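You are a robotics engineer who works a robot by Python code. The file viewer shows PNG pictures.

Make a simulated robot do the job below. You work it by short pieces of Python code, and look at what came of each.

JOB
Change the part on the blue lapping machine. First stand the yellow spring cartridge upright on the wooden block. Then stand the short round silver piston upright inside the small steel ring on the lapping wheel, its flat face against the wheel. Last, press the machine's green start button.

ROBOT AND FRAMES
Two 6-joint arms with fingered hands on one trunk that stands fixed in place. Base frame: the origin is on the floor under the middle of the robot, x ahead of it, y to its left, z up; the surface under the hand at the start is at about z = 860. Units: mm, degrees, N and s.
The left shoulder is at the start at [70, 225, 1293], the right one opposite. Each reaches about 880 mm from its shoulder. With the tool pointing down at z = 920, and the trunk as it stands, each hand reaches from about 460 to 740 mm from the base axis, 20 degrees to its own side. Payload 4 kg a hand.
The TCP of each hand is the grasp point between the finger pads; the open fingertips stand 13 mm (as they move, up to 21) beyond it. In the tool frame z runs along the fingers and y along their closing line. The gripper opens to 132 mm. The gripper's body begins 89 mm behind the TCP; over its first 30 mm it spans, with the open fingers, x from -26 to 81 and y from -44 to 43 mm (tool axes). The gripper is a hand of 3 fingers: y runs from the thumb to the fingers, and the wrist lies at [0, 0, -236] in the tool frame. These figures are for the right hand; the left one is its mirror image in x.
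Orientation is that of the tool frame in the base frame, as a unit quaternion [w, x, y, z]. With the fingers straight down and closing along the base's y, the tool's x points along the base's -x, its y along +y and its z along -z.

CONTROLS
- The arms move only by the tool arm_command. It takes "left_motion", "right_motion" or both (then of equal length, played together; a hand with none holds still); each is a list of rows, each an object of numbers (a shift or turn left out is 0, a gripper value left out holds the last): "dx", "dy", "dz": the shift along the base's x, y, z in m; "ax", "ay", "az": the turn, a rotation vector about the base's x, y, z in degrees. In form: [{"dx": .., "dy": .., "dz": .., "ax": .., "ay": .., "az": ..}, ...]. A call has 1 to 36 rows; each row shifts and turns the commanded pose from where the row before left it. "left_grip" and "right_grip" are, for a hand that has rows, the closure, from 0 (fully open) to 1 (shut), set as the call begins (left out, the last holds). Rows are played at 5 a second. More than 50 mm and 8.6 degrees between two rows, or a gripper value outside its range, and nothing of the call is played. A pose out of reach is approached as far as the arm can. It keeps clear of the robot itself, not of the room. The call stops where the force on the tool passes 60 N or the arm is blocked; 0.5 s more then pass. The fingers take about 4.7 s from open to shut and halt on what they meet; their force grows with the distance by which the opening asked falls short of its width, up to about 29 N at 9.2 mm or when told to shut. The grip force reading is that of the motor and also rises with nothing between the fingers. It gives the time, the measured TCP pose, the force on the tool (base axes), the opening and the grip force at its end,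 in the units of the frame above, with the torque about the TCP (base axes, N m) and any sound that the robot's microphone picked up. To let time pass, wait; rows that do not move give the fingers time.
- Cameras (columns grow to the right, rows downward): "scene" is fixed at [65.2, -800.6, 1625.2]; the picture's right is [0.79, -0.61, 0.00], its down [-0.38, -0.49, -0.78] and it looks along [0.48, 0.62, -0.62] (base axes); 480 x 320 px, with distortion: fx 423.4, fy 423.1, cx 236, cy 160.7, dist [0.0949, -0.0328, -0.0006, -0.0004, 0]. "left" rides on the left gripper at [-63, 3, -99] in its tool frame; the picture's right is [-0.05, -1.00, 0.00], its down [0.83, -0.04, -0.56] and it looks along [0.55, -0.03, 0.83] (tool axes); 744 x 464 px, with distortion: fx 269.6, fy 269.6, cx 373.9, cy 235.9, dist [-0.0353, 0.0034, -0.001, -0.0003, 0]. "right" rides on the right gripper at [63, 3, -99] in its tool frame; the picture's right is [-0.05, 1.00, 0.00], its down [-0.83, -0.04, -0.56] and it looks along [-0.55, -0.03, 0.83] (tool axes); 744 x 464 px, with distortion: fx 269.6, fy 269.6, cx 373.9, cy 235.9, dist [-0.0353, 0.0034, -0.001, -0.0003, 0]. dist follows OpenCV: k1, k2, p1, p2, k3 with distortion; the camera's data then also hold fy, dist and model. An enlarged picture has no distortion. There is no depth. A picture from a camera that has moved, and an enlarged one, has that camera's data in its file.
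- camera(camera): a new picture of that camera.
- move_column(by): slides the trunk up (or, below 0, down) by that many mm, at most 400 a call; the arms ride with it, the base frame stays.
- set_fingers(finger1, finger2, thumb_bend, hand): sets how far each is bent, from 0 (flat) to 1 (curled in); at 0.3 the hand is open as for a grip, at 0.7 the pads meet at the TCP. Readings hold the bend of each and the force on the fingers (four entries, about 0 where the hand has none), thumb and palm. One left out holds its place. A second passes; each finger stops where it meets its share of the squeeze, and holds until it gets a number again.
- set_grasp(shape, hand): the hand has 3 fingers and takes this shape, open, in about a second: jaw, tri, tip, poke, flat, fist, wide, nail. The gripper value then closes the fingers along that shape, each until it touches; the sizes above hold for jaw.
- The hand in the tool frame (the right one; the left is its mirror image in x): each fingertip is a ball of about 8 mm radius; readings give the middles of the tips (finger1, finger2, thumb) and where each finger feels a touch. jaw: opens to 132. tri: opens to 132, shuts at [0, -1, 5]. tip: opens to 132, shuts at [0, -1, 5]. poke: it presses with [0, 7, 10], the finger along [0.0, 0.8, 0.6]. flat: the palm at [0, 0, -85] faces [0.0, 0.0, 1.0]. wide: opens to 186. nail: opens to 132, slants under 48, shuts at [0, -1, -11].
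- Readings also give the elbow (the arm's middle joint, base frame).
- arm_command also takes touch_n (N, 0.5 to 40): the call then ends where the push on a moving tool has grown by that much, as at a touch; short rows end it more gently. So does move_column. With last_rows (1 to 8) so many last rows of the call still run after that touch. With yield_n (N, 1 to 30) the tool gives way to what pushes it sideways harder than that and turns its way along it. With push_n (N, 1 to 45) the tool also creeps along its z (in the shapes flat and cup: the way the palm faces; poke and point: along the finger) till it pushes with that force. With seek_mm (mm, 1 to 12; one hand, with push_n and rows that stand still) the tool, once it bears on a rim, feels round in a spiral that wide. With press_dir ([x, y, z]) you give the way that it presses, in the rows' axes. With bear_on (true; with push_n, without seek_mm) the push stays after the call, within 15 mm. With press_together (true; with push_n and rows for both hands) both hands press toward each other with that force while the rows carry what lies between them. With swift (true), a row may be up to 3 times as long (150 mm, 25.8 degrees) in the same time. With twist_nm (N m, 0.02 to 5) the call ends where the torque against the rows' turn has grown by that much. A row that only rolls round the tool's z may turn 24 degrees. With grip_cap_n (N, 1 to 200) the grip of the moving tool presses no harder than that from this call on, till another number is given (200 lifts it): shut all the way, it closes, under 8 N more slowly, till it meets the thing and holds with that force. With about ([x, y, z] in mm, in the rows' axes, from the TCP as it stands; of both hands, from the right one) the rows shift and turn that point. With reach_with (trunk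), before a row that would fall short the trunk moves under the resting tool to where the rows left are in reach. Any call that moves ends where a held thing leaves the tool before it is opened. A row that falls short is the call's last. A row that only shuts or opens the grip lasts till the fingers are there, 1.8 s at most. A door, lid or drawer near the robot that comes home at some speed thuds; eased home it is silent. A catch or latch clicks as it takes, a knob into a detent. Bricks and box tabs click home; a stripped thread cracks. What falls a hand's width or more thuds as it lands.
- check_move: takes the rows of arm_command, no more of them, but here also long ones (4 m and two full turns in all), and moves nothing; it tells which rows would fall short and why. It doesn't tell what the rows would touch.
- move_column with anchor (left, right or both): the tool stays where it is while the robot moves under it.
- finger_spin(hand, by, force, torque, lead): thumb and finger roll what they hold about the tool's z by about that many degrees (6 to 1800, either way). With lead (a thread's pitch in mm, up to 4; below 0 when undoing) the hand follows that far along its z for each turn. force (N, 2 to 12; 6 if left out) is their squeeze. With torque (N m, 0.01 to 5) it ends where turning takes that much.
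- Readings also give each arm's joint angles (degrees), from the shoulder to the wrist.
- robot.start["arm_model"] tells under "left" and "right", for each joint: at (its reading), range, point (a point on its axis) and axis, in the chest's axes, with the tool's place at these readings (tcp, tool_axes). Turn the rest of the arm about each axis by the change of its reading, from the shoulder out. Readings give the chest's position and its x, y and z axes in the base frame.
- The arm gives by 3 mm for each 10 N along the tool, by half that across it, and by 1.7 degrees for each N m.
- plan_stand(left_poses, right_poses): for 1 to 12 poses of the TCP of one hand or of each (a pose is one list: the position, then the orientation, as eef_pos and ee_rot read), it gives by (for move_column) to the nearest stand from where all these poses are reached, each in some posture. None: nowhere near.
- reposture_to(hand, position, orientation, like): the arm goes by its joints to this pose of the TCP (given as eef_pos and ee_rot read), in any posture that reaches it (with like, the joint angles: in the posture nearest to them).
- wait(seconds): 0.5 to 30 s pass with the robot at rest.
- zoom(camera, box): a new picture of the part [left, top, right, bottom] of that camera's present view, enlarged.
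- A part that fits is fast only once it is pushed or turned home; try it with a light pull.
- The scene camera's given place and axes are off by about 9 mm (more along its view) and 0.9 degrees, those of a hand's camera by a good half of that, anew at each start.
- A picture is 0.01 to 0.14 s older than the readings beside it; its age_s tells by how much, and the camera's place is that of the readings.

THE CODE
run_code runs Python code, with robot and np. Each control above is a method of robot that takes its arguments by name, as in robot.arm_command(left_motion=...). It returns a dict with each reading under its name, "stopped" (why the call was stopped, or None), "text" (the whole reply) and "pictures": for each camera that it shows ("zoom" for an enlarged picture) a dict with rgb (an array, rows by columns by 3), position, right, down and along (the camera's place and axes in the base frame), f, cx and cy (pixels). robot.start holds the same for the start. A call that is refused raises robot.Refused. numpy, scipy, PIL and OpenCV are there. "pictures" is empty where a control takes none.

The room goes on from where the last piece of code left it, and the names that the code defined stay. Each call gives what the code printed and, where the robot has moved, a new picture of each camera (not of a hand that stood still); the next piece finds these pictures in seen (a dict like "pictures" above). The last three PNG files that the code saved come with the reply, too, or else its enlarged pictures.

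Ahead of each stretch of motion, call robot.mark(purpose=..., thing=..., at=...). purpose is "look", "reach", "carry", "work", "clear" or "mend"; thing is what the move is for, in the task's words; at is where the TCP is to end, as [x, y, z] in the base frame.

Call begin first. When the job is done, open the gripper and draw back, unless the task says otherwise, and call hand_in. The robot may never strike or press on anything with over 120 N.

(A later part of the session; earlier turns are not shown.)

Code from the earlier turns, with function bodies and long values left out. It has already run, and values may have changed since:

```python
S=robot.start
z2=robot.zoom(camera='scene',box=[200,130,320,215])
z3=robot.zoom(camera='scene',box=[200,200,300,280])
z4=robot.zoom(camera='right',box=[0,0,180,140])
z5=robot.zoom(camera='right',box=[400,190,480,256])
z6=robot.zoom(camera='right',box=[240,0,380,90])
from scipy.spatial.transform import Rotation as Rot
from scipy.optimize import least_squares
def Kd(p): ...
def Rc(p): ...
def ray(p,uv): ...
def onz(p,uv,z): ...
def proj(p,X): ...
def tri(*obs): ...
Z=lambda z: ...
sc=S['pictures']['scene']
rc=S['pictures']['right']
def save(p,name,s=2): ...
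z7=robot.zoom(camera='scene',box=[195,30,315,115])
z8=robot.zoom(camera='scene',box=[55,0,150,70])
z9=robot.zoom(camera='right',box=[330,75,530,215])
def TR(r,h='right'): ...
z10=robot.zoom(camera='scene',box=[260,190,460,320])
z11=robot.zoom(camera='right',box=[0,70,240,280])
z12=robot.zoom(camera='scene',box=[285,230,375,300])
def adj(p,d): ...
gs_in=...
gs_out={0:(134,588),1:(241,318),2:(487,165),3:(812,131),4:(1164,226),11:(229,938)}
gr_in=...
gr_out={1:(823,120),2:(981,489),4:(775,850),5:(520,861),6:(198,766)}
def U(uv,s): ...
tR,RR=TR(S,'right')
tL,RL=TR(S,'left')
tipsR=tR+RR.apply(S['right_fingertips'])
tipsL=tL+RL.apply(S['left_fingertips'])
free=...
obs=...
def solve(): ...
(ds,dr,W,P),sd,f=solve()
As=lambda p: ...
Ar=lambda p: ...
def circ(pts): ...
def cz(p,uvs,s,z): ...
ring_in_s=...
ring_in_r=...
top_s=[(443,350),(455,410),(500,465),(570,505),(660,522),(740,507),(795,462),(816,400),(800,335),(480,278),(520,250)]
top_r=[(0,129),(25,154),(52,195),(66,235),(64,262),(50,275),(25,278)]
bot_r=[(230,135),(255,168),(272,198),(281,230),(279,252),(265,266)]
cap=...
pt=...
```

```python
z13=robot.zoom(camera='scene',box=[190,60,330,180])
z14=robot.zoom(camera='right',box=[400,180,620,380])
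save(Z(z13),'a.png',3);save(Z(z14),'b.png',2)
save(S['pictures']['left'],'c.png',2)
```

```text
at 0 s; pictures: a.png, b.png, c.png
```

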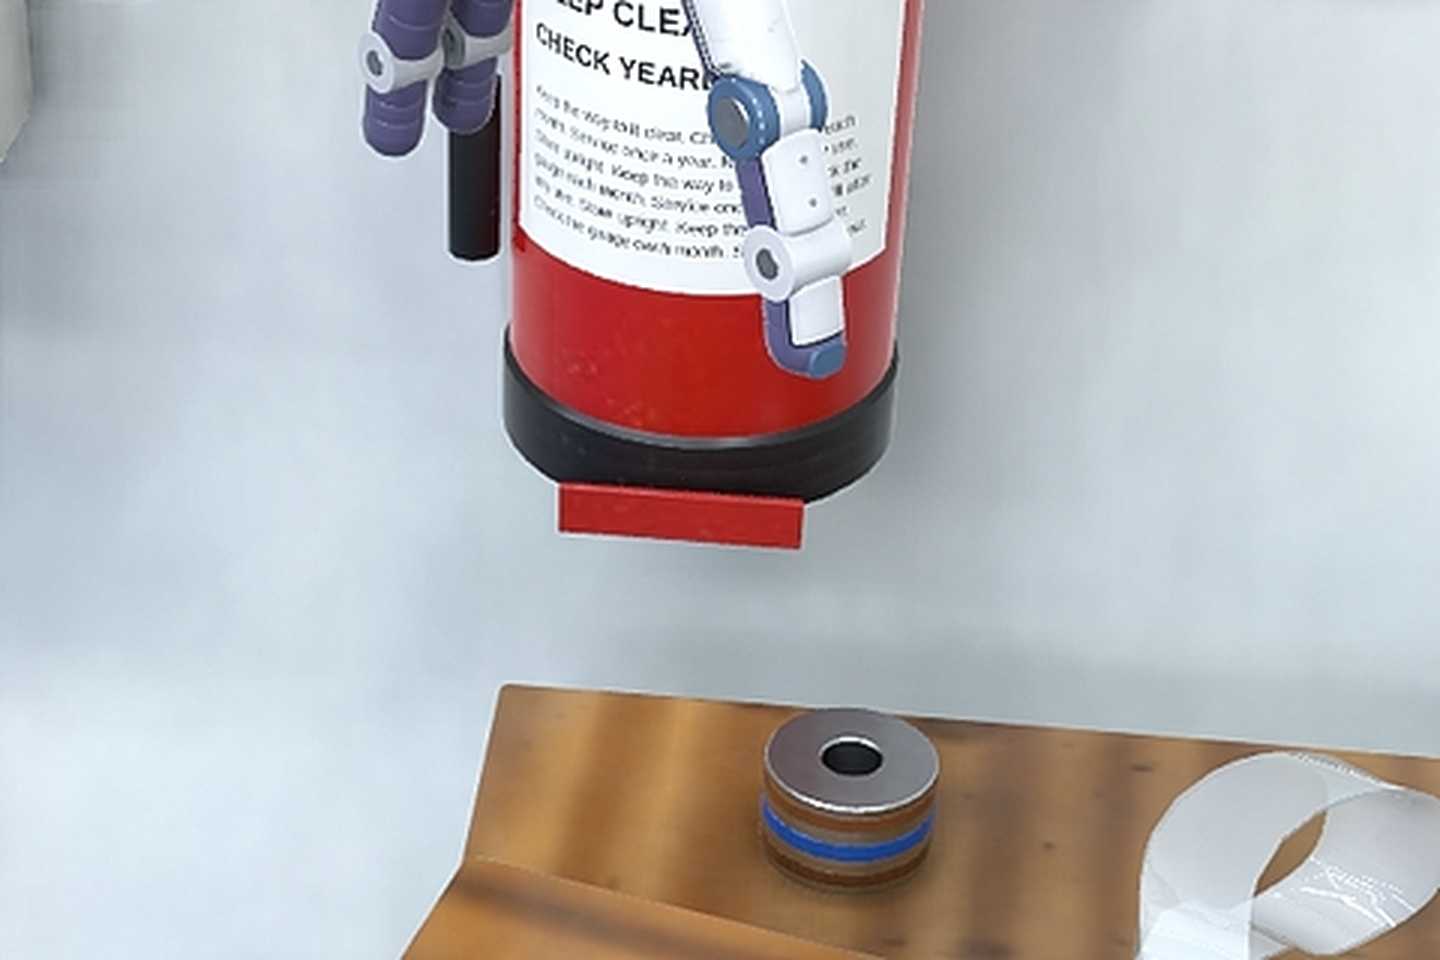

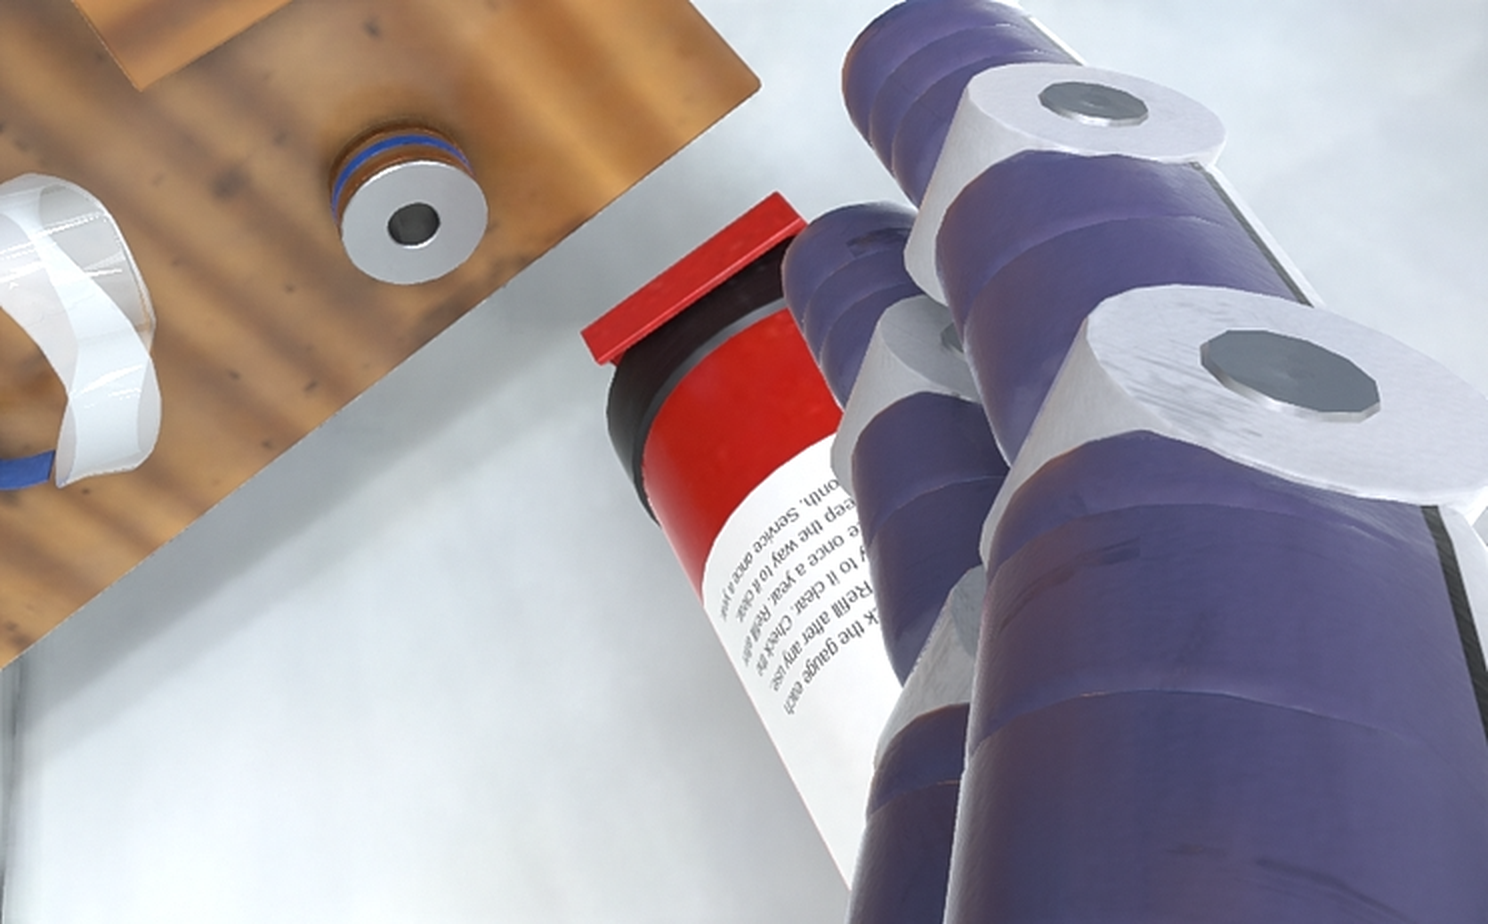

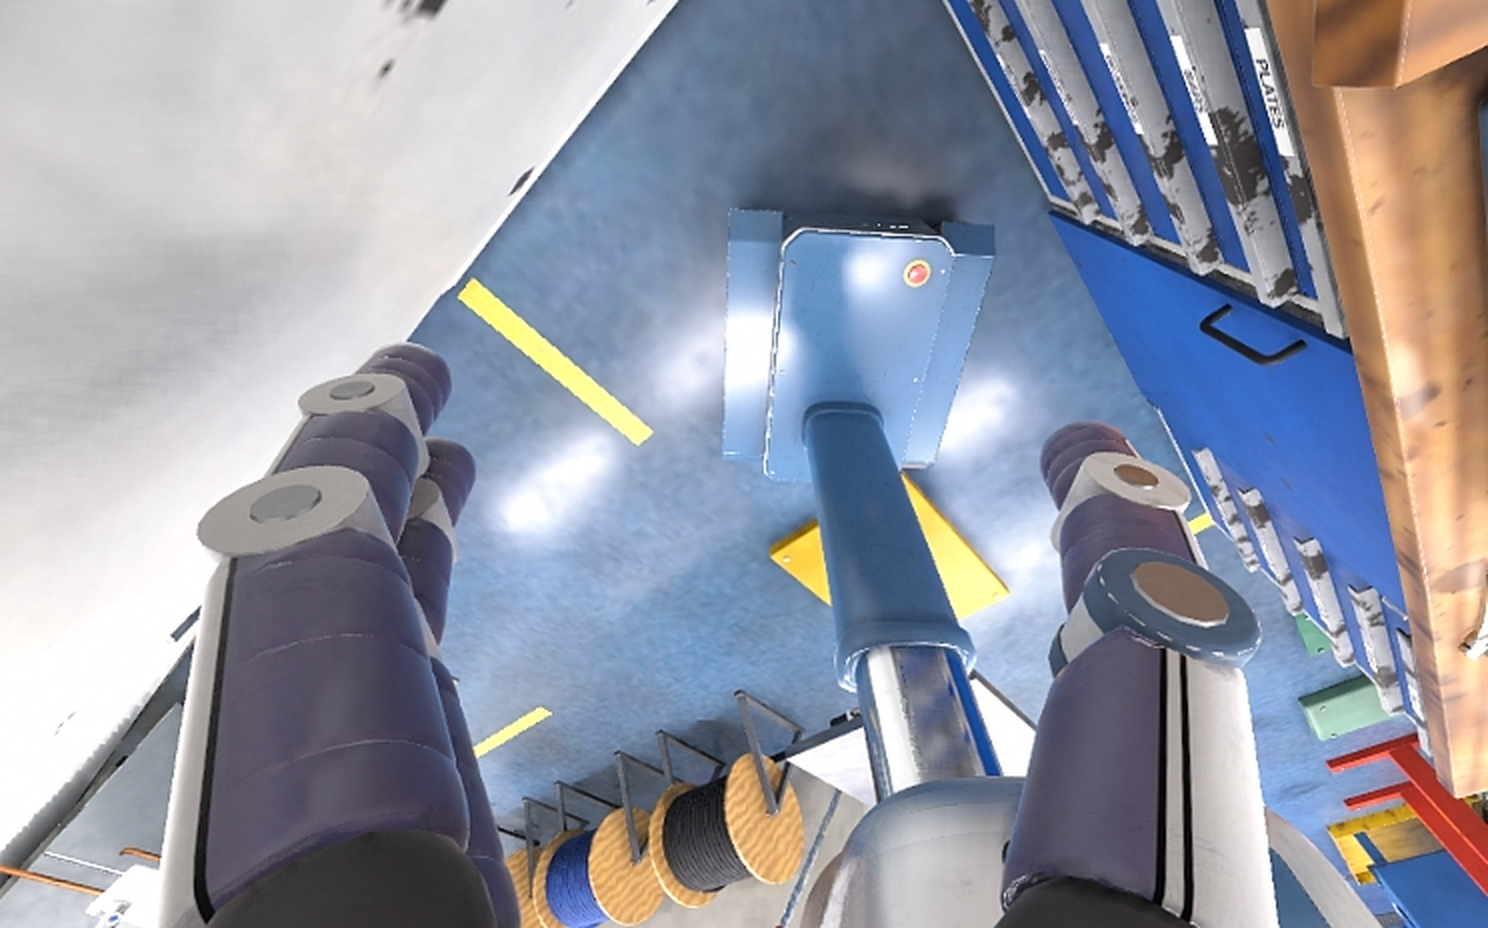

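```python
a=tri((As(Z(z13)),U((559,531),3)),(Ar(Z(z14)),U((778,191),2)))
b=tri((As(Z(z13)),U((801,549),3)),(Ar(Z(z14)),U((581,332),2)))
c=tri((As(Z(z13)),U((803,506),3)),(Ar(Z(z14)),U((600,364),2)))
print(a,b,c)
for z in (990,1000,1010,1020):
    print(z,cz(As(Z(z13)),[(512,340),(535,385),(590,420),(690,438),(790,430),(860,398),(892,355)],3,z))
def Q(R): 
    q=R.as_quat(); return [float(q[3]),float(q[0]),float(q[1]),float(q[2])]
R0=Rot.from_quat([0,1,0,0])
def Rdown(yaw,tilt=0):
    # tilt>0: fingers lean toward tool -x (away from the camera side)
    return Rot.from_euler('z',yaw,degrees=True)*Rot.from_euler('y',-tilt,degrees=True)*R0
def row(dp,dR=None):
    v=np.degrees(dR.as_rotvec()) if dR is not None else np.zeros(3)
    return dict(dx=float(dp[0]/1000),dy=float(dp[1]/1000),dz=float(dp[2]/1000),ax=float(v[0]),ay=float(v[1]),az=float(v[2]))
for name,p,R in [('cart',[462,-539,1082],Rdown(0)),('cart',[462,-539,1082],Rdown(-30)),('block',[606,-181,971],Rdown(0)),('piston',[767,-108,900],Rdown(0)),('piston',[767,-108,900],Rdown(30)),('piston',[767,-108,900],Rdown(30,10))]:
    r=robot.check_move(right_motion=[row(np.array(p)-tR,R*RR.inv())]);print(name,r['text'])
print(robot.plan_stand(right_poses=[[462,-539,1082]+Q(Rdown(0)),[606,-181,971]+Q(Rdown(0)),[767,-108,900]+Q(Rdown(30)),[462,-539,1200]+Q(Rdown(0))])['text'])
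```

```text
(array([726.31,  13.75, 950.63]), [0.1, 0.1]) (array([789.5 , -49.21, 950.71]), [0.3, 0.3]) (array([792.13, -46.56, 967.35]), [0.3, 0.3])
990 [813.45  38.6   71.83   0.66]
1000 [801.88  25.54  70.72   0.65]
1010 [790.3   12.48  69.62   0.64]
1020 [778.73  -0.59  68.51   0.63]
cart every row is in reach
right fingertips at the last pose, as now bent (base frame): [[447.0, -466.0, 1078.0], [471.0, -466.0, 1078.0], [459.0, -615.0, 1079.0]]
cart every row is in reach
right fingertips at the last pose, as now bent (base frame): [[485.0, -470.0, 1078.0], [506.0, -482.0, 1078.0], [421.0, -605.0, 1079.0]]
block every row is in reach
right fingertips at the last pose, as now bent (base frame): [[591.0, -108.0, 967.0], [615.0, -108.0, 967.0], [603.0, -257.0, 968.0]]
piston right hand would fall short: row 1 (row 1: the arm is stretched; short by 114.0 mm and 0.0 degrees; no clear posture reaches the last pose from here; with reach_with the robot looks for a place from which the rows are in reach)
right fingertips at the last pose, as now bent (base frame): [[752.0, -35.0, 896.0], [776.0, -35.0, 896.0], [764.0, -184.0, 897.0]]
piston right hand would fall short: row 1 (row 1: the arm is stretched; short by 114.0 mm and 8.0 degrees; no clear posture reaches the last pose from here; with reach_with the robot looks for a place from which the rows are in reach)
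right fingertips at the last pose, as now bent (base frame): [[716.0, -51.0, 896.0], [737.0, -39.0, 896.0], [801.0, -174.0, 897.0]]
piston right hand would fall short: row 1 (row 1: the arm is stretched; short by 63.0 mm and 5.0 degrees; no clear posture reaches the last pose from here; with reach_with the robot looks for a place from which the rows are in reach)
right fingertips at the last pose, as now bent (base frame): [[717.0, -50.0, 894.0], [738.0, -38.0, 898.0], [802.0, -173.0, 897.0]]
by: None
at 0 s; pictures: scene
```

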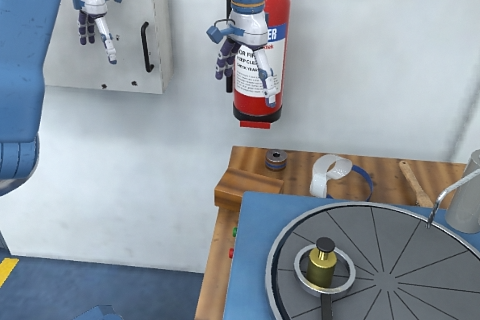

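```python
AM=S['arm_model']['right'];CP=np.array(S['chest position']);CA=np.array(S['chest axes']).T
def fk(q):
    T=np.eye(4);pts=[]
    for i in range(7):
        p=np.array(AM['point'][i]);ax=np.array(AM['axis'][i])
        pts.append(T[:3,:3]@p+T[:3,3])
        if np.linalg.norm(ax)<.1: continue
        R=Rot.from_rotvec(ax/np.linalg.norm(ax)*np.radians(q[i]-AM['at'][i])).as_matrix()
        A=np.eye(4);A[:3,:3]=R;A[:3,3]=p-R@p;T=T@A
    t=T[:3,:3]@np.array(AM['tcp'])+T[:3,3];R=T[:3,:3]@np.array(AM['tool_axes']).T
    return CP+CA@t,Rot.from_matrix(CA@R),CP+np.array(pts)@CA.T
q0=np.array(S['right_joint angles'])
print(fk(q0)[0],Q(fk(q0)[1]),fk(q0)[2])
def ik(p,R,q):
    idx=[0,1,3,4,5,6]
    def f(x):
        qq=np.zeros(7);qq[idx]=x;t,Rr,_=fk(qq)
        return np.r_[t-p,np.degrees((Rr*R.inv()).as_rotvec())*4]
    o=least_squares(f,np.array(q)[idx]);qq=np.zeros(7);qq[idx]=o.x
    return qq,np.linalg.norm(o.fun)
from scipy.spatial.transform import Slerp
def trace(ps,q):
    for (p0,Ra),(p1,Rb) in zip(ps[:-1],ps[1:]):
        sl=Slerp([0,1],Rot.concatenate([Ra,Rb]))
        for s in np.linspace(0,1,9)[1:]:
            q,e=ik(np.array(p0)*(1-s)+np.array(p1)*s,sl(s),q)
        print(p1,q,round(e,1),'elbow',fk(q)[2][3],'wrist',fk(q)[2][5])
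    return q
q=trace([(tR,RR),([462,-539,1170],Rdown(0)),([462,-539,1082],Rdown(0)),([606,-181,971],Rdown(0)),([606,-181,1060],Rdown(0)),([740,-118,980],Rdown(20,27)),([762,-110,902],Rdown(20,27)),([700,-200,1080],Rdown(10,27)),([470,-534,1120],Rdown(-30,27)),([470,-534,1073],Rdown(-30,27)),([400,-260,1080],Rdown(-45,35)),([430,-268,940],Rdown(-45,40)),([461,-299,940],Rdown(-45,40))],q0)
for y,t in((10,22),(10,25),(20,25),(20,27),(10,27),(20,30)):
    print(y,t,robot.check_move(right_motion=[row(np.array([762,-110,902])-tR,Rdown(y,t)*RR.inv())])['text'][:200])
for t in (18,20,22,24):
    print(t,robot.plan_stand(right_poses=[[762,-110,902]+Q(Rdown(12,t))])['text'])
```

```text
[ 523.37 -225.3  1251.5 ] [0.009639072581829061, -1.0701520316379679e-18, 0.9999535430607575, 5.5503414476905376e-17] [[  70.22 -155.3  1292.53]
 [  70.22 -225.3  1292.53]
 [ 105.08 -225.3  1382.81]
 [ 214.38 -225.3  1582.73]
 [ 319.68 -225.3  1571.12]
 [ 518.81 -225.3  1487.82]
 [ 519.85 -225.3  1432.89]]
[462, -539, 1170] [163.42  54.84   0.    84.35 -53.62 -76.72 -94.75] 0.0 elbow [ 152.01 -489.08 1462.03] wrist [ 462.   -539.   1406.36]
[462, -539, 1082] [155.61  59.42   0.    87.87 -58.61 -66.71 -92.  ] 0.0 elbow [ 165.32 -503.07 1429.62] wrist [ 462.   -539.   1318.36]
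[606, -181, 971] [118.29  -5.86   0.    75.01   4.05 -43.24 -87.79] 0.0 elbow [ 367.05 -192.35 1418.22] wrist [ 606.   -181.   1207.36]
[606, -181, 1060] [128.84  -6.02   0.    77.21   4.82 -51.57 -88.3 ] 0.0 elbow [ 338.97 -191.44 1470.35] wrist [ 606.   -181.   1296.36]
[740, -118, 980] [ 110.27   -8.06    0.     60.86   20.3   -23.96 -118.54] 0.0 elbow [ 380.28 -180.06 1375.04] wrist [ 639.17 -154.71 1190.59]
[762, -110, 902] [  92.83   -7.7     0.     39.5    12.88  -27.42 -112.31] 0.0 elbow [ 391.03 -182.08 1278.31] wrist [ 661.17 -146.71 1112.59]
[700, -200, 1080] [ 130.17   -0.96    0.     81.47   12.51  -22.46 -109.58] 0.0 elbow [ 336.09 -219.92 1477.67] wrist [ 594.33 -218.64 1290.59]
[470, -534, 1120] [ 187.59   90.      0.    109.17 -107.63  -83.43  -40.11] 22.2 elbow [  99.94 -547.94 1296.49] wrist [ 406.94 -471.98 1337.34]
[470, -534, 1073] [ 179.27   90.      0.    109.47 -111.09  -76.43  -37.15] 24.1 elbow [ 100.2  -547.94 1292.15] wrist [ 409.48 -470.37 1288.15]
[400, -260, 1080] [ 164.79  -54.81    0.    146.39 -252.4   -19.96  235.65] 0.0 elbow [ 147.94   38.38 1464.08] wrist [ 304.13 -164.14 1273.61]
[430, -268, 940] [ 124.24  -30.      0.    132.67 -137.56  -32.86  122.35] 0.0 elbow [ 318.11  -63.99 1424.91] wrist [ 322.54 -160.56 1121.03]
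[461, -299, 940] [ 122.79  -13.07    0.    128.34 -135.72  -38.59  104.68] 0.0 elbow [ 350.68 -152.32 1437.48] wrist [ 353.54 -191.55 1121.03]
10 22 every row is in reach
right fingertips at the last pose, as now bent (base frame): [[737.0, -39.0, 894.0], [759.0, -36.0, 903.0], [773.0, -184.0, 899.0]]
10 25 every row is in reach
right fingertips at the last pose, as now bent (base frame): [[737.0, -39.0, 893.0], [759.0, -36.0, 903.0], [773.0, -184.0, 899.0]]
20 25 every row is in reach
right fingertips at the last pose, as now bent (base frame): [[725.0, -44.0, 893.0], [746.0, -37.0, 903.0], [786.0, -181.0, 899.0]]
20 27 every row is in reach
right fingertips at the last pose, as now bent (base frame): [[725.0, -44.0, 893.0], [746.0, -37.0, 904.0], [786.0, -181.0, 899.0]]
10 27 every row is in reach
right fingertips at the last pose, as now bent (base frame): [[738.0, -39.0, 893.0], [759.0, -36.0, 904.0], [773.0, -184.0, 899.0]]
20 30 every row is in reach
right fingertips at the last pose, as now bent (base frame): [[726.0, -44.0, 892.0], [745.0, -37.0, 904.0], [786.0, -180.0, 899.0]]
18 by: None
20 by: None
22 by: None
24 by: -100.0
at 0 s; pictures: scene
```

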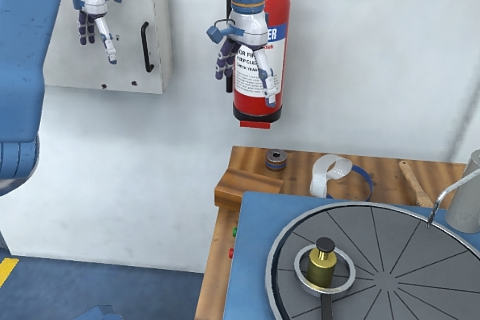

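```python
Rx_=Rot.from_euler('y',0.0197).as_matrix()
CP=Rx_@np.array(S['chest position']);CA=Rx_@np.array(S['chest axes']).T
print(fk(q0)[0])
for yaw in (-45,-60,-75,-90):
    print('yaw',yaw)
    q=trace([(tR,RR),([762,-110,902],Rdown(12,22)),([720,-150,1080],Rdown(5,22)),([470,-534,1120],Rdown(yaw,22)),([470,-534,1073],Rdown(yaw,22)),([420,-260,1080],Rdown(-50,30)),([430,-268,940],Rdown(-45,35)),([461,-299,940],Rdown(-45,35))],q0)
for y,t in((10,16),(10,18),(10,20),(10,21),(20,22)):
    print(y,t,robot.check_move(right_motion=[row(np.array([762,-110,902])-tR,Rdown(y,t)*RR.inv())])['text'][:130])
```

```text
[ 547.92 -225.3  1240.95]
yaw -45
[762, -110, 902] [ 98.19  -9.91   0.    46.5    4.05 -28.52 -95.11] 0.0 elbow [ 414.76 -169.77 1300.16] wrist [ 675.39 -128.41 1121.14]
[720, -150, 1080] [130.18  -9.11   0.    76.29   8.89 -30.65 -93.58] 0.0 elbow [ 361.97 -174.23 1468.29] wrist [ 631.79 -157.72 1299.14]
[470, -534, 1120] [ 189.98   90.      0.    110.42 -106.59  -91.8   -25.62] 16.2 elbow [ 125.29 -547.94 1295.51] wrist [ 429.61 -465.25 1342.84]
[470, -534, 1073] [ 181.72   90.      0.    110.73 -109.68  -85.02  -22.92] 18.8 elbow [ 125.65 -547.94 1291.21] wrist [ 433.16 -463.6  1294.34]
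[420, -260, 1080] [165.32 -42.15   0.   144.05 -98.96  12.65  79.02] 0.0 elbow [ 189.72   -8.77 1512.85] wrist [ 344.01 -169.44 1284.67]
[430, -268, 940] [127.78 -28.61   0.   136.97  33.06  30.6  -50.56] 0.0 elbow [ 340.81  -70.78 1435.89] wrist [ 334.14 -172.12 1133.61]
[461, -299, 940] [126.56  -9.79   0.   132.48  39.58  36.06 -73.99] 0.0 elbow [ 372.13 -170.43 1450.73] wrist [ 365.14 -203.13 1133.61]
yaw -60
[762, -110, 902] [ 98.19  -9.91   0.    46.5    4.05 -28.52 -95.11] 0.0 elbow [ 414.76 -169.77 1300.16] wrist [ 675.39 -128.41 1121.14]
[720, -150, 1080] [130.18  -9.11   0.    76.29   8.89 -30.65 -93.58] 0.0 elbow [ 361.97 -174.23 1468.29] wrist [ 631.79 -157.72 1299.14]
[470, -534, 1120] [ 189.44   90.      0.    112.01 -108.69  -94.5   -10.08] 1.4 elbow [ 125.33 -547.94 1295.24] wrist [ 427.69 -456.72 1339.38]
[470, -534, 1073] [ 181.39   90.      0.    112.21 -111.66  -87.98   -7.32] 3.8 elbow [ 125.65 -547.94 1291.03] wrist [ 430.88 -455.66 1292.36]
[420, -260, 1080] [165.32 -42.15   0.   144.05 -98.96  12.65  79.02] 0.0 elbow [ 189.72   -8.77 1512.85] wrist [ 344.01 -169.44 1284.67]
[430, -268, 940] [127.78 -28.61   0.   136.97  33.06  30.6  -50.56] 0.0 elbow [ 340.81  -70.78 1435.89] wrist [ 334.14 -172.12 1133.61]
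[461, -299, 940] [126.56  -9.79   0.   132.48  39.58  36.06 -73.99] 0.0 elbow [ 372.13 -170.43 1450.73] wrist [ 365.14 -203.13 1133.61]
yaw -75
[762, -110, 902] [ 98.19  -9.91   0.    46.5    4.05 -28.52 -95.11] 0.0 elbow [ 414.76 -169.77 1300.16] wrist [ 675.39 -128.41 1121.14]
[720, -150, 1080] [130.18  -9.11   0.    76.29   8.89 -30.65 -93.58] 0.0 elbow [ 361.97 -174.23 1468.29] wrist [ 631.79 -157.72 1299.14]
[470, -534, 1120] [172.08  65.23   0.   109.35 -92.02 -75.87   9.37] 0.0 elbow [ 146.55 -518.26 1419.67] wrist [ 447.1  -448.45 1339.14]
[470, -534, 1073] [165.78  67.1    0.   110.   -96.77 -71.34  13.08] 0.0 elbow [ 157.82 -522.52 1404.01] wrist [ 447.1  -448.44 1292.13]
[420, -260, 1080] [165.32 -42.15   0.   144.05 -98.96  12.65  79.02] 0.0 elbow [ 189.72   -8.77 1512.85] wrist [ 344.01 -169.44 1284.67]
[430, -268, 940] [127.78 -28.61   0.   136.97  33.06  30.6  -50.56] 0.0 elbow [ 340.81  -70.78 1435.89] wrist [ 334.14 -172.12 1133.61]
[461, -299, 940] [126.56  -9.79   0.   132.48  39.58  36.06 -73.99] 0.0 elbow [ 372.13 -170.43 1450.73] wrist [ 365.14 -203.13 1133.61]
yaw -90
[762, -110, 902] [ 98.19  -9.91   0.    46.5    4.05 -28.52 -95.11] 0.0 elbow [ 414.76 -169.77 1300.16] wrist [ 675.39 -128.41 1121.14]
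[720, -150, 1080] [130.18  -9.11   0.    76.29   8.89 -30.65 -93.58] 0.0 elbow [ 361.97 -174.23 1468.29] wrist [ 631.79 -157.72 1299.14]
[470, -534, 1120] [164.29  54.91   0.   105.08 -82.33 -71.81  21.98] 0.0 elbow [ 178.09 -489.31 1459.71] wrist [ 470.02 -445.43 1339.13]
[470, -534, 1073] [157.98  56.02   0.   105.72 -86.2  -66.68  25.98] 0.0 elbow [ 194.16 -492.84 1444.91] wrist [ 470.02 -445.43 1292.13]
[420, -260, 1080] [165.32 -42.15   0.   144.05 -98.96  12.65  79.02] 0.0 elbow [ 189.72   -8.77 1512.85] wrist [ 344.01 -169.44 1284.67]
[430, -268, 940] [127.78 -28.61   0.   136.97  33.06  30.6  -50.56] 0.0 elbow [ 340.81  -70.78 1435.89] wrist [ 334.14 -172.12 1133.61]
[461, -299, 940] [126.56  -9.79   0.   132.48  39.58  36.06 -73.99] 0.0 elbow [ 372.13 -170.43 1450.73] wrist [ 365.14 -203.13 1133.61]
10 16 right hand would fall short: row 1 (row 1: the arm is stretched; short by 17.0 mm and 1.0 degrees; the last pose is in reach with 
10 18 right hand would fall short: row 1 (row 1: the arm is stretched; short by 5.0 mm and 0.0 degrees; the last pose is in reach with t
10 20 every row is in reach
right fingertips at the last pose, as now bent (base frame): [[736.0, -39.0, 894.0], [759.0, -36.0, 902.0], 
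10 21 every row is in reach
right fingertips at the last pose, as now bent (base frame): [[737.0, -39.0, 894.0], [759.0, -36.0, 902.0], 
20 22 every row is in reach
right fingertips at the last pose, as now bent (base frame): [[725.0, -44.0, 894.0], [746.0, -37.0, 903.0],
at 0 s; pictures: scene
```

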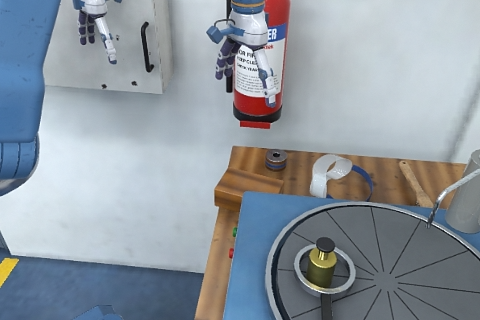

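```python
from scipy.interpolate import PchipInterpolator, CubicSpline
def path(start,wps,step=35,astep=6.5,n=None,ease=(1,1)):
    """smooth rows through waypoints [(p,R),...]"""
    Ps=np.array([start[0]]+[w[0] for w in wps],float);Rs=[start[1]]+[w[1] for w in wps]
    seg=[max(np.linalg.norm(Ps[i+1]-Ps[i])/step,np.degrees((Rs[i+1]*Rs[i].inv()).magnitude())/astep,1e-3) for i in range(len(Ps)-1)]
    u=np.r_[0,np.cumsum(seg)]
    if n is None:n=int(np.ceil(u[-1]+1.0*sum(ease)))
    w=np.ones(n)
    for k,f in enumerate((.35,.7)):
        if k<n:
            if ease[0]:w[k]=min(w[k],f)
            if ease[1]:w[n-1-k]=min(w[n-1-k],f)
    s=np.r_[0,np.cumsum(w)]/w.sum()*u[-1];s[-1]=u[-1]
    PP=PchipInterpolator(u,Ps)(s);RRs=Slerp(u,Rot.concatenate(Rs))(np.clip(s,0,u[-1]))
    rows=[row(PP[i+1]-PP[i],RRs[i+1]*RRs[i].inv()) for i in range(n)]
    return rows,PP,RRs
def jt(PP,RRs,q):
    for i in range(len(PP)):
        q,e=ik(PP[i],RRs[i],q);print(PP[i].round(),q.round(),round(e,1))
    return q
def show(r):
    for k in ('stopped','time_s','right_eef_pos','right_ee_rot','right_force','right_torque','right_opening','right_grip_force','right_finger forces','right_fingertips','right_joint angles','chest position'):
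        print(k,r.get(k))
    for k in r:
        if k not in S and k!='pictures':print(k,r[k])
rows,PP,RRs=path((tR,RR),[([462,-535,1165],Rdown(0))])
jt(PP,RRs,q0)
print(robot.check_move(right_motion=rows)['text'])
print(ik(np.array([462,-539,1082.]),Rdown(0),[163,55,0,84,-53,-76,-94]),ik(np.array([458,-545,1082.]),Rdown(0),[163,55,0,84,-53,-76,-94]))
```

```text
[ 548. -224. 1240.] [159.  -0.   0.  92.   0. -66. -90.] 0.0
[ 545. -235. 1238.] [159.   2.   0.  93.  -2. -66. -90.] 0.0
[ 539. -257. 1232.] [160.   5.   0.  94.  -6. -64. -90.] 0.0
[ 531. -287. 1225.] [161.  11.   0.  96. -12. -64. -89.] 0.0
[ 522. -318. 1217.] [162.  17.   0.  98. -18. -63. -87.] 0.0
[ 514. -349. 1210.] [163.  24.   0.  99. -25. -64. -86.] 0.0
[ 505. -380. 1203.] [164.  31.   0.  99. -32. -66. -85.] 0.0
[ 496. -410. 1195.] [166.  37.   0.  98. -39. -68. -84.] 0.0
[ 488. -441. 1188.] [167.  44.   0.  97. -46. -71. -85.] 0.0
[ 479. -472. 1180.] [169.  50.   0.  96. -52. -74. -85.] 0.0
[ 471. -503. 1173.] [171.  57.   0.  94. -57. -78. -87.] 0.0
[ 465. -524. 1168.] [173.  61.   0.  92. -61. -81. -88.] 0.0
[ 462. -535. 1165.] [173.  63.   0.  91. -63. -82. -89.] 0.0
every row is in reach
right fingertips at the last pose, as now bent (base frame): [[447.0, -462.0, 1161.0], [471.0, -462.0, 1161.0], [459.0, -611.0, 1162.0]]
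(array([167.06,  69.75,   0.  ,  93.28, -70.55, -74.81, -86.81]), np.float64(3.627565587855636e-13)) (array([169.08,  72.21,   0.  ,  93.04, -72.85, -77.04, -87.04]), np.float64(3.106004364807509e-13))
at 0 s; pictures: scene
```

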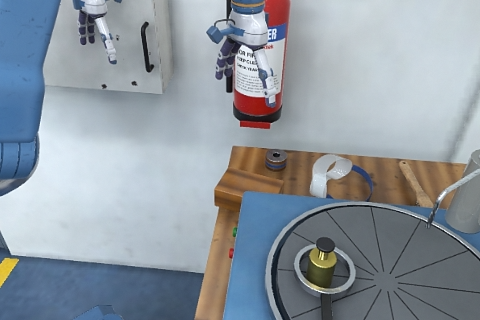

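```python
rows,PP,RRs=path((tR,RR),[([464,-536,1150],Rdown(0))])
print(robot.check_move(right_motion=rows)['text'])
robot.mark(purpose='reach',thing='yellow spring cartridge',at=[462,-539,1082])
r=robot.arm_command(right_motion=rows,right_grip=0.38)
show(r);print(r['text'])
r_hover=r
```

```text
every row is in reach
right fingertips at the last pose, as now bent (base frame): [[449.0, -463.0, 1146.0], [473.0, -463.0, 1146.0], [461.0, -612.0, 1147.0]]
stopped None
time_s 3.4
right_eef_pos [463.3, -536.8, 1150.5]
right_ee_rot [-0.001, 0.0, 1.0, 0.001]
right_force [1.0, 0.3, 0.2]
right_torque [0.0, 0.0, 0.02]
right_opening 80.3
right_grip_force 0.0
right_finger forces [0.0, 0.1, 0.1, 0.0, 0.1, 0.1]
right_fingertips [[11.8, 49.0, 4.6], [-12.2, 49.2, 5.0], [-0.5, -49.8, 3.6]]
right_joint angles [171.7, 63.4, 0.0, 90.6, -63.3, -80.4, -89.6]
chest position [23.5, -1.4, 1291.8]
right joints allow a turn about the tool's z of [260.0, -80.0]
time_s: 3.4
left_eef_pos: [430.3, 224.7, 1190.2]
left_ee_rot: [-0.023, 0.0, 1.0, -0.001]
left_force: [0.7, 0.1, -0.1]
left_torque: [0.0, 0.01, 0.02]
left_opening: 131.8
left_grip_force: 0.1
left_shape: jaw
left_bend: [0.3, 0.3, 0.3]
left_finger forces: [0.0, 0.0, 0.1, 0.0, 0.0, 0.0]
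left_fingertips: [[-12.2, 73.9, 5.0], [11.8, 73.7, 4.9], [-0.3, -74.5, 3.9]]
left_joint angles: [171.7, 0.1, 0.0, 120.0, -0.2, -53.0, 90.1]
left_elbow: [147.0, 223.9, 1606.7]
right_eef_pos: [463.3, -536.8, 1150.5]
right_ee_rot: [-0.001, 0.0, 1.0, 0.001]
right_force: [1.0, 0.3, 0.2]
right_torque: [0.0, 0.0, 0.02]
right_opening: 80.3
right_grip_force: 0.0
right_shape: jaw
right_bend: [0.45, 0.45, 0.46]
right_finger forces: [0.0, 0.1, 0.1, 0.0, 0.1, 0.1]
right_fingertips: [[11.8, 49.0, 4.6], [-12.2, 49.2, 5.0], [-0.5, -49.8, 3.6]]
right_joint angles: [171.7, 63.4, 0.0, 90.6, -63.3, -80.4, -89.6]
right_elbow: [122.4, -516.2, 1429.3]
right joints allow a turn about the tool's z of: [260.0, -80.0]
trunk travel left (down, up): [-826.0, 14.0]
chest position: [23.5, -1.4, 1291.8]
chest axes: [[0.9998, 0.0, -0.019], [0.0, 1.0, 0.0001], [0.019, -0.0001, 0.9998]]
at 3 s; pictures: scene, right
```

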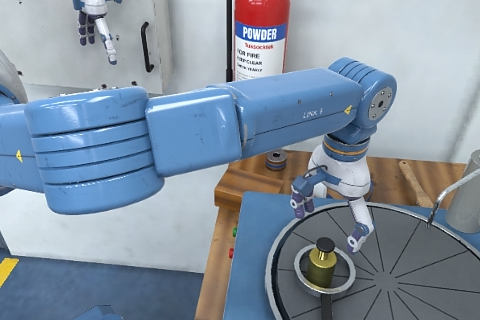

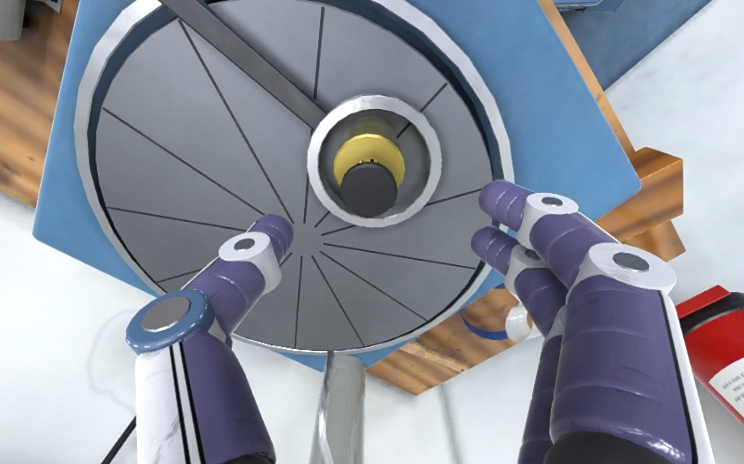

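```python
h1=robot.camera(camera='right')['pictures']['right']
z15=robot.zoom(camera='right',box=[270,85,470,270])
z16=robot.zoom(camera='scene',box=[270,180,400,305])
save(h1,'a.png',2);save(Z(z15),'b.png',2);save(Z(z16),'c.png',3)
```

```text
at 3 s; pictures: a.png, b.png, c.png
```

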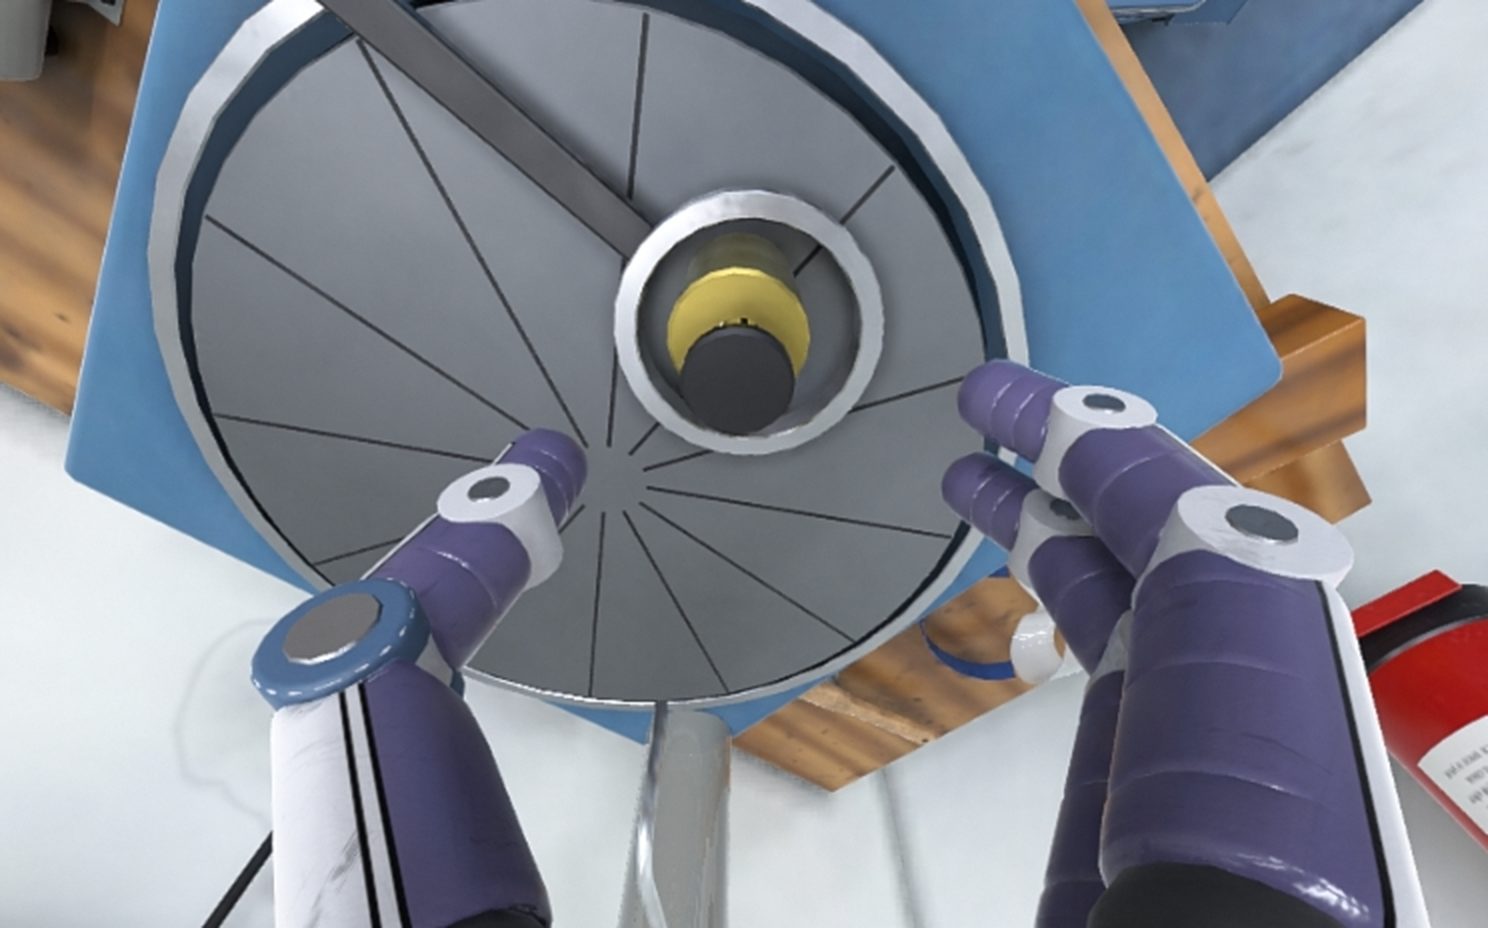

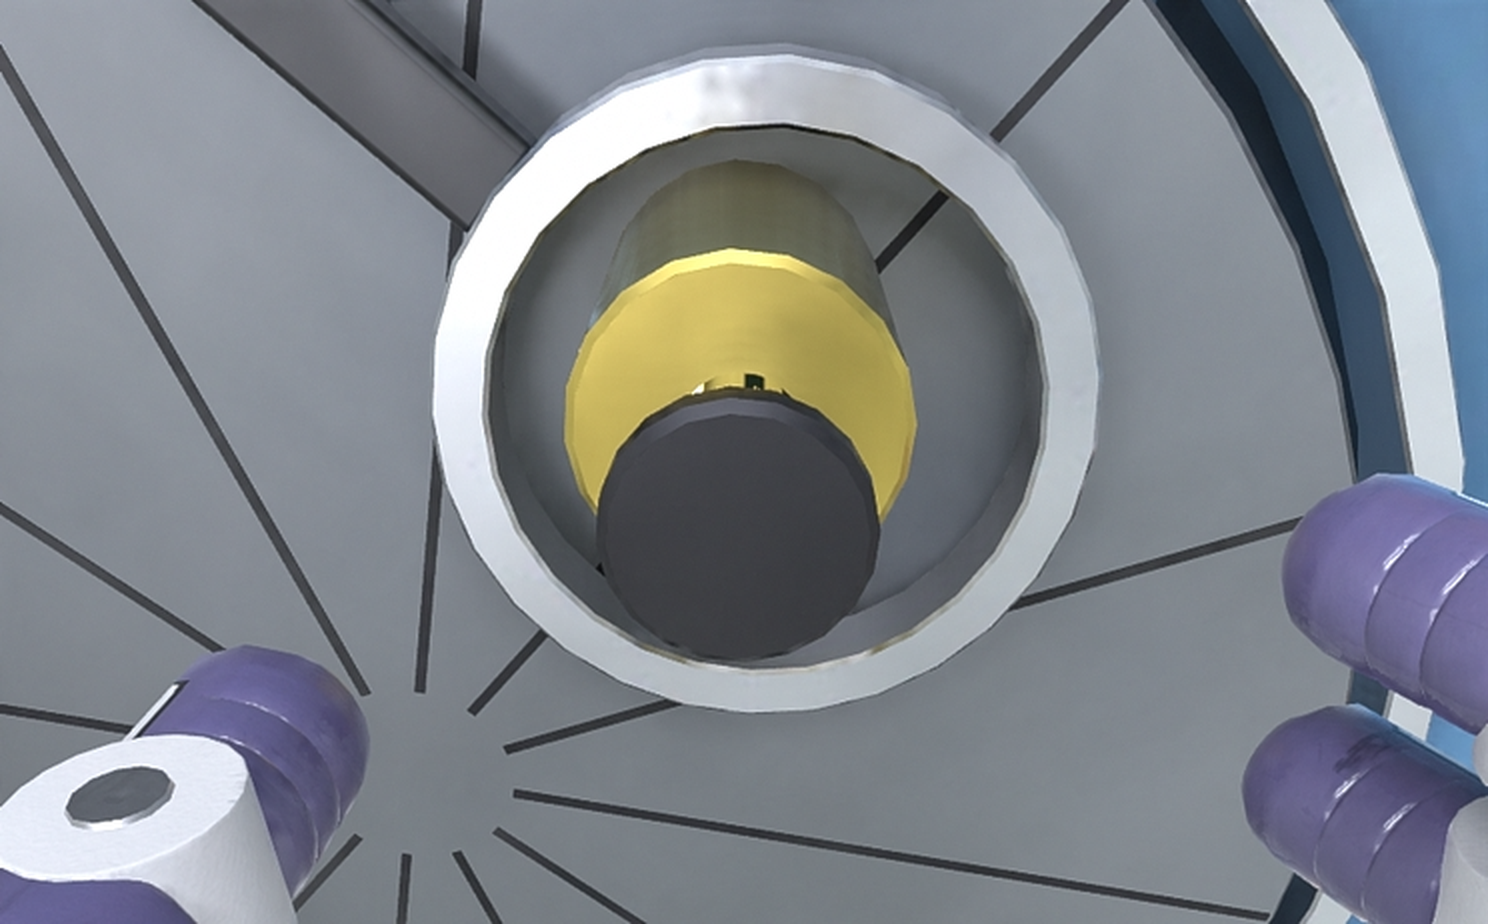

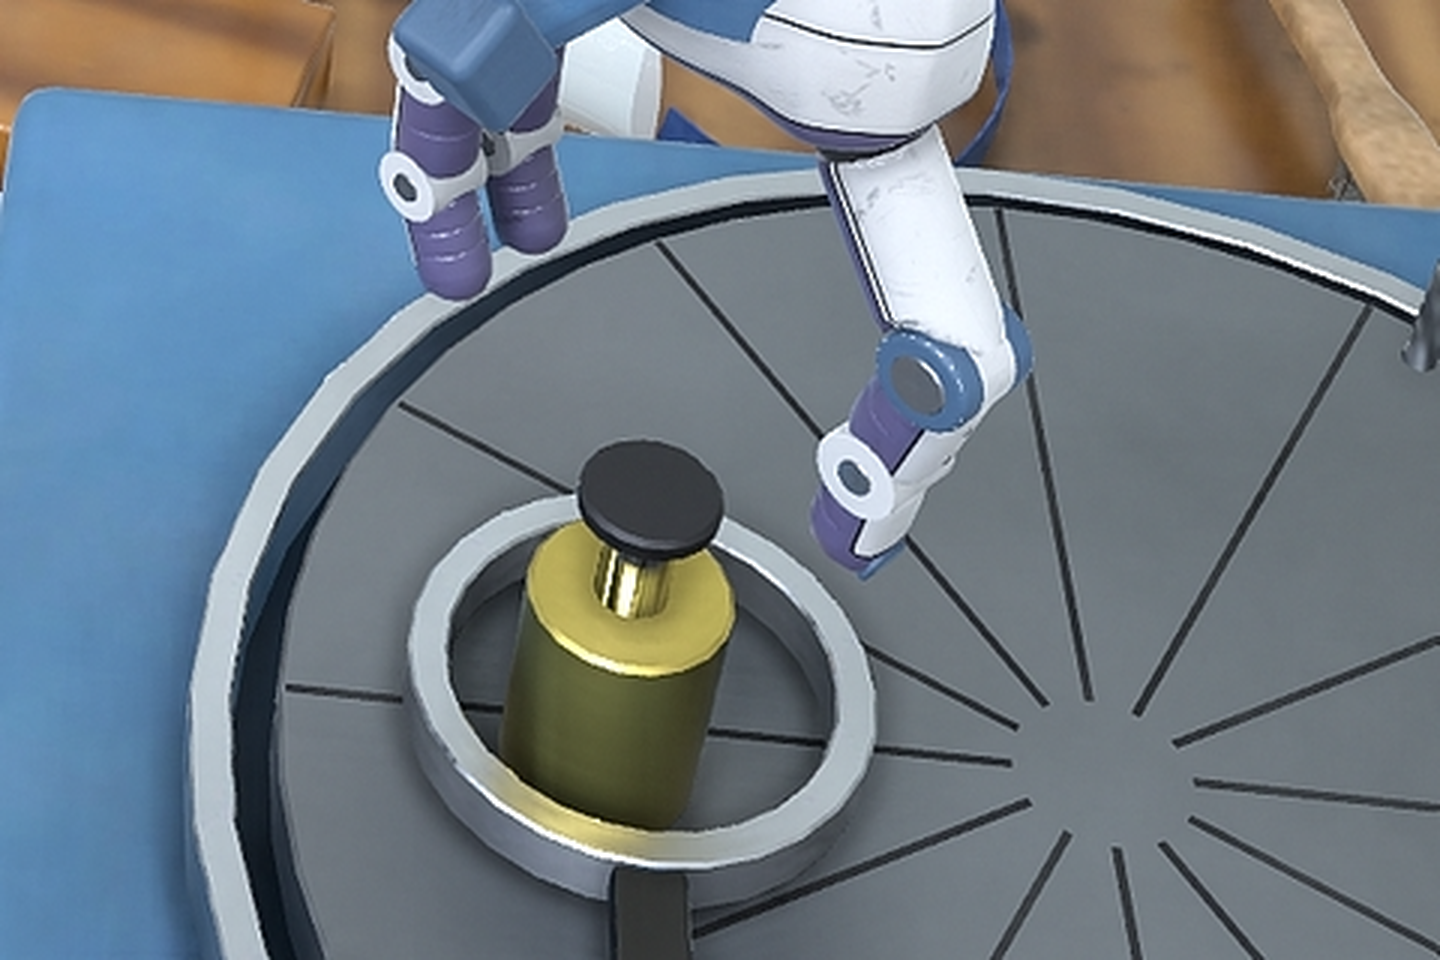

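```python
t1,R1=TR(r_hover);tips1=t1+R1.apply(r_hover['right_fingertips'])
print(Z(z15)['f'],proj(Ar(Z(z15)),tips1)*2,proj(As(Z(z16)),tips1)*3)
for X,uv in zip(tips1,[(1374,566),(1325,790),(270,743)]): obs.append(('r',Z(z15),U(uv,2),('fix',X),6))
for X,uv in zip(tips1,[(457,265),(533,220),(850,533)]): obs.append(('s',Z(z16),U(uv,3),('fix',X),1.8))
for k,uv in {10:(365,693),11:(420,692),0:(471,713),1:(505,749),2:(514,793),3:(495,830),4:(457,852),5:(406,854),6:(359,837)}.items(): obs.append(('r',Z(z15),U(uv,2),('gi',k),1.5))
for k,uv in {10:(359,41),11:(646,14),0:(893,167),2:(950,537),3:(855,641),9:(206,216),8:(214,415)}.items(): obs.append(('r',h1,U(uv,2),('go',k),2.5))
obs+=[('r',h1,U((1366,318),2),('f','bNL'),5),('r',h1,U((1366,427),2),('f','bFL'),5),('r',h1,U((1371,503),2),('f','tc'),5)]
(ds,dr,W,P),sd,f=solve()
print(ds,dr,W,P,sd[:3],f[-90:],sep='\n')
ring_in_h=[(490,400),(505,315),(545,230),(615,168),(705,131),(780,124),(860,139),(945,188),(1010,265),(1042,370),(1033,470),(1000,560),(935,632),(850,662),(770,669),(680,655),(590,605),(520,515)]
ring_out_h=[(433,400),(445,290),(500,185),(580,115),(690,65),(770,55),(870,68),(960,115),(1060,230),(1098,360),(1088,465),(1040,575),(960,655),(870,698),(760,713),(660,698),(560,645),(470,535)]
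for z in (1046,1048,1050,1052,1054):
    print('ring',z,cz(As(Z(z12)),ring_in_s,3,z),cz(Ar(Z(z4)),ring_in_r,1,z),cz(Ar(Z(z15)),ring_in_h,2,z),cz(Ar(Z(z15)),ring_out_h,2,z))
top_h=[(597,510),(575,480),(565,420),(578,355),(615,298),(670,262),(735,248),(795,257),(850,288),(895,342),(916,420),(908,475),(883,520)]
for z in (1082,1085,1088,1091,1094):
    print('top',z,cz(As(Z(z12)),top_s,3,z),cz(Ar(Z(z4)),top_r,1,z),cz(Ar(Z(z15)),top_h,2,z))
print('bot',cz(Ar(Z(z15)),[(625,232),(650,198),(690,172),(740,159),(785,167),(820,187),(850,220)],2,W[2]))
cap_h=[(597,530),(610,470),(650,420),(700,393),(745,387),(800,400),(850,440),(880,520),(868,580),(820,640),(750,661),(680,648),(620,600)]
for z in (1105,1110,1115,1120): print('cap',z,cz(As(Z(z12)),cap,3,z),cz(Ar(Z(z15)),cap_h,2,z))
```

```text
664.7 [[1347.72  568.35]
 [1298.79  798.13]
 [ 219.52  747.82]] [[457.66 280.61]
 [536.96 233.01]
 [865.5  541.03]]
[  0.28  -3.45 -19.6   -0.76  -0.57   0.36]
[-4.53 -0.74  0.2  -0.   -0.09 -0.36]
[ 545.09 -614.53 1030.99  134.93   20.01  182.5 ]
{'piston': array([ 768.68, -110.51,  899.29]), 'green': array([ 458.86, -301.55,  940.13]), 'tc': array([730.45,  48.34, 858.63]), 'bFL': array([606.89, -90.15, 919.11]), 'bFR': array([ 688.73, -226.59,  919.32]), 'bNL': array([ 523.56, -139.32,  919.  ]), 'bNLb': array([ 523.22, -139.67,  858.66])}
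(array([1.43, 1.71, 1.18, 0.11, 0.09, 0.08]), array([0.47, 0.49, 0.88, 0.1 , 0.06, 0.03]), array([0.7 , 0.46, 0.89, 0.06, 0.08, 0.24]))
[ 0.02 -0.03  0.34 -0.13 -0.03 -0.12 -0.28 -0.03 -0.12  0.04  0.13  0.37  0.17  0.02 -0.61 -0.62 -0.44 -0.26 -0.13  0.36  0.38  0.39 -0.15 -0.37
 -0.15 -0.23  0.11  0.29 -0.19  0.41  0.18  0.05  1.76 -1.8   0.37  0.72 -0.27 -0.14 -0.09 -0.3  -0.03  0.42 -0.39 -0.09 -0.01 -0.1  -0.46 -0.05
  0.23  0.14 -0.48 -0.3  -0.24 -0.51  0.35  0.44  0.26 -0.25  0.84  0.38 -0.59  0.64  0.25  0.49  0.31  0.09 -0.29  0.46  0.1   0.27  0.38 -0.04
  0.05 -0.57 -2.18 -1.09 -0.81  0.51 -1.29 -0.21  0.06 -0.   -0.22 -0.89 -0.34  0.03 -0.21  0.11  0.35  0.35]
ring 1046 [ 474.57 -538.92   43.36    0.42] [ 470.97 -544.82   43.8     0.49] [ 472.72 -539.56   44.07    0.75] [ 472.69 -540.12   52.69    0.3 ]
ring 1048 [ 473.16 -539.84   43.22    0.42] [ 471.05 -542.65   43.5     0.49] [ 472.   -539.54   43.64    0.74] [ 471.97 -540.1    52.17    0.3 ]
ring 1050 [ 471.76 -540.76   43.07    0.42] [ 471.14 -540.49   43.21    0.48] [ 471.28 -539.53   43.21    0.74] [ 471.25 -540.08   51.65    0.3 ]
ring 1052 [ 470.35 -541.67   42.93    0.42] [ 471.23 -538.32   42.91    0.48] [ 470.56 -539.52   42.78    0.73] [ 470.53 -540.07   51.14    0.3 ]
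ring 1054 [ 468.95 -542.59   42.78    0.42] [ 471.31 -536.16   42.61    0.48] [ 469.84 -539.51   42.35    0.72] [ 469.81 -540.05   50.62    0.29]
top 1082 [ 462.21 -539.87   22.23    0.26] [ 456.49 -552.95   22.41    0.18] [ 459.64 -543.18   22.84    0.18]
top 1085 [ 460.04 -541.33   22.11    0.26] [ 456.81 -549.15   22.15    0.18] [ 458.56 -543.09   22.43    0.18]
top 1088 [ 457.86 -542.79   22.      0.26] [ 457.13 -545.36   21.89    0.17] [ 457.48 -543.     22.03    0.17]
top 1091 [ 455.68 -544.25   21.88    0.26] [ 457.44 -541.56   21.63    0.17] [ 456.41 -542.92   21.62    0.17]
top 1094 [ 453.51 -545.71   21.76    0.26] [ 457.76 -537.76   21.37    0.17] [ 455.33 -542.83   21.21    0.17]
bot [ 456.29 -543.09   21.      0.1 ]
cap 1105 [ 469.28 -535.2    15.39    0.25] [ 463.73 -543.47   17.04    0.3 ]
cap 1110 [ 465.43 -537.77   15.25    0.25] [ 461.51 -543.29   16.46    0.29]
cap 1115 [ 461.58 -540.35   15.1     0.25] [ 459.29 -543.11   15.87    0.28]
cap 1120 [ 457.74 -542.93   14.96    0.24] [ 457.07 -542.93   15.28    0.27]
at 3 s; pictures: none, as the robot has not moved
```

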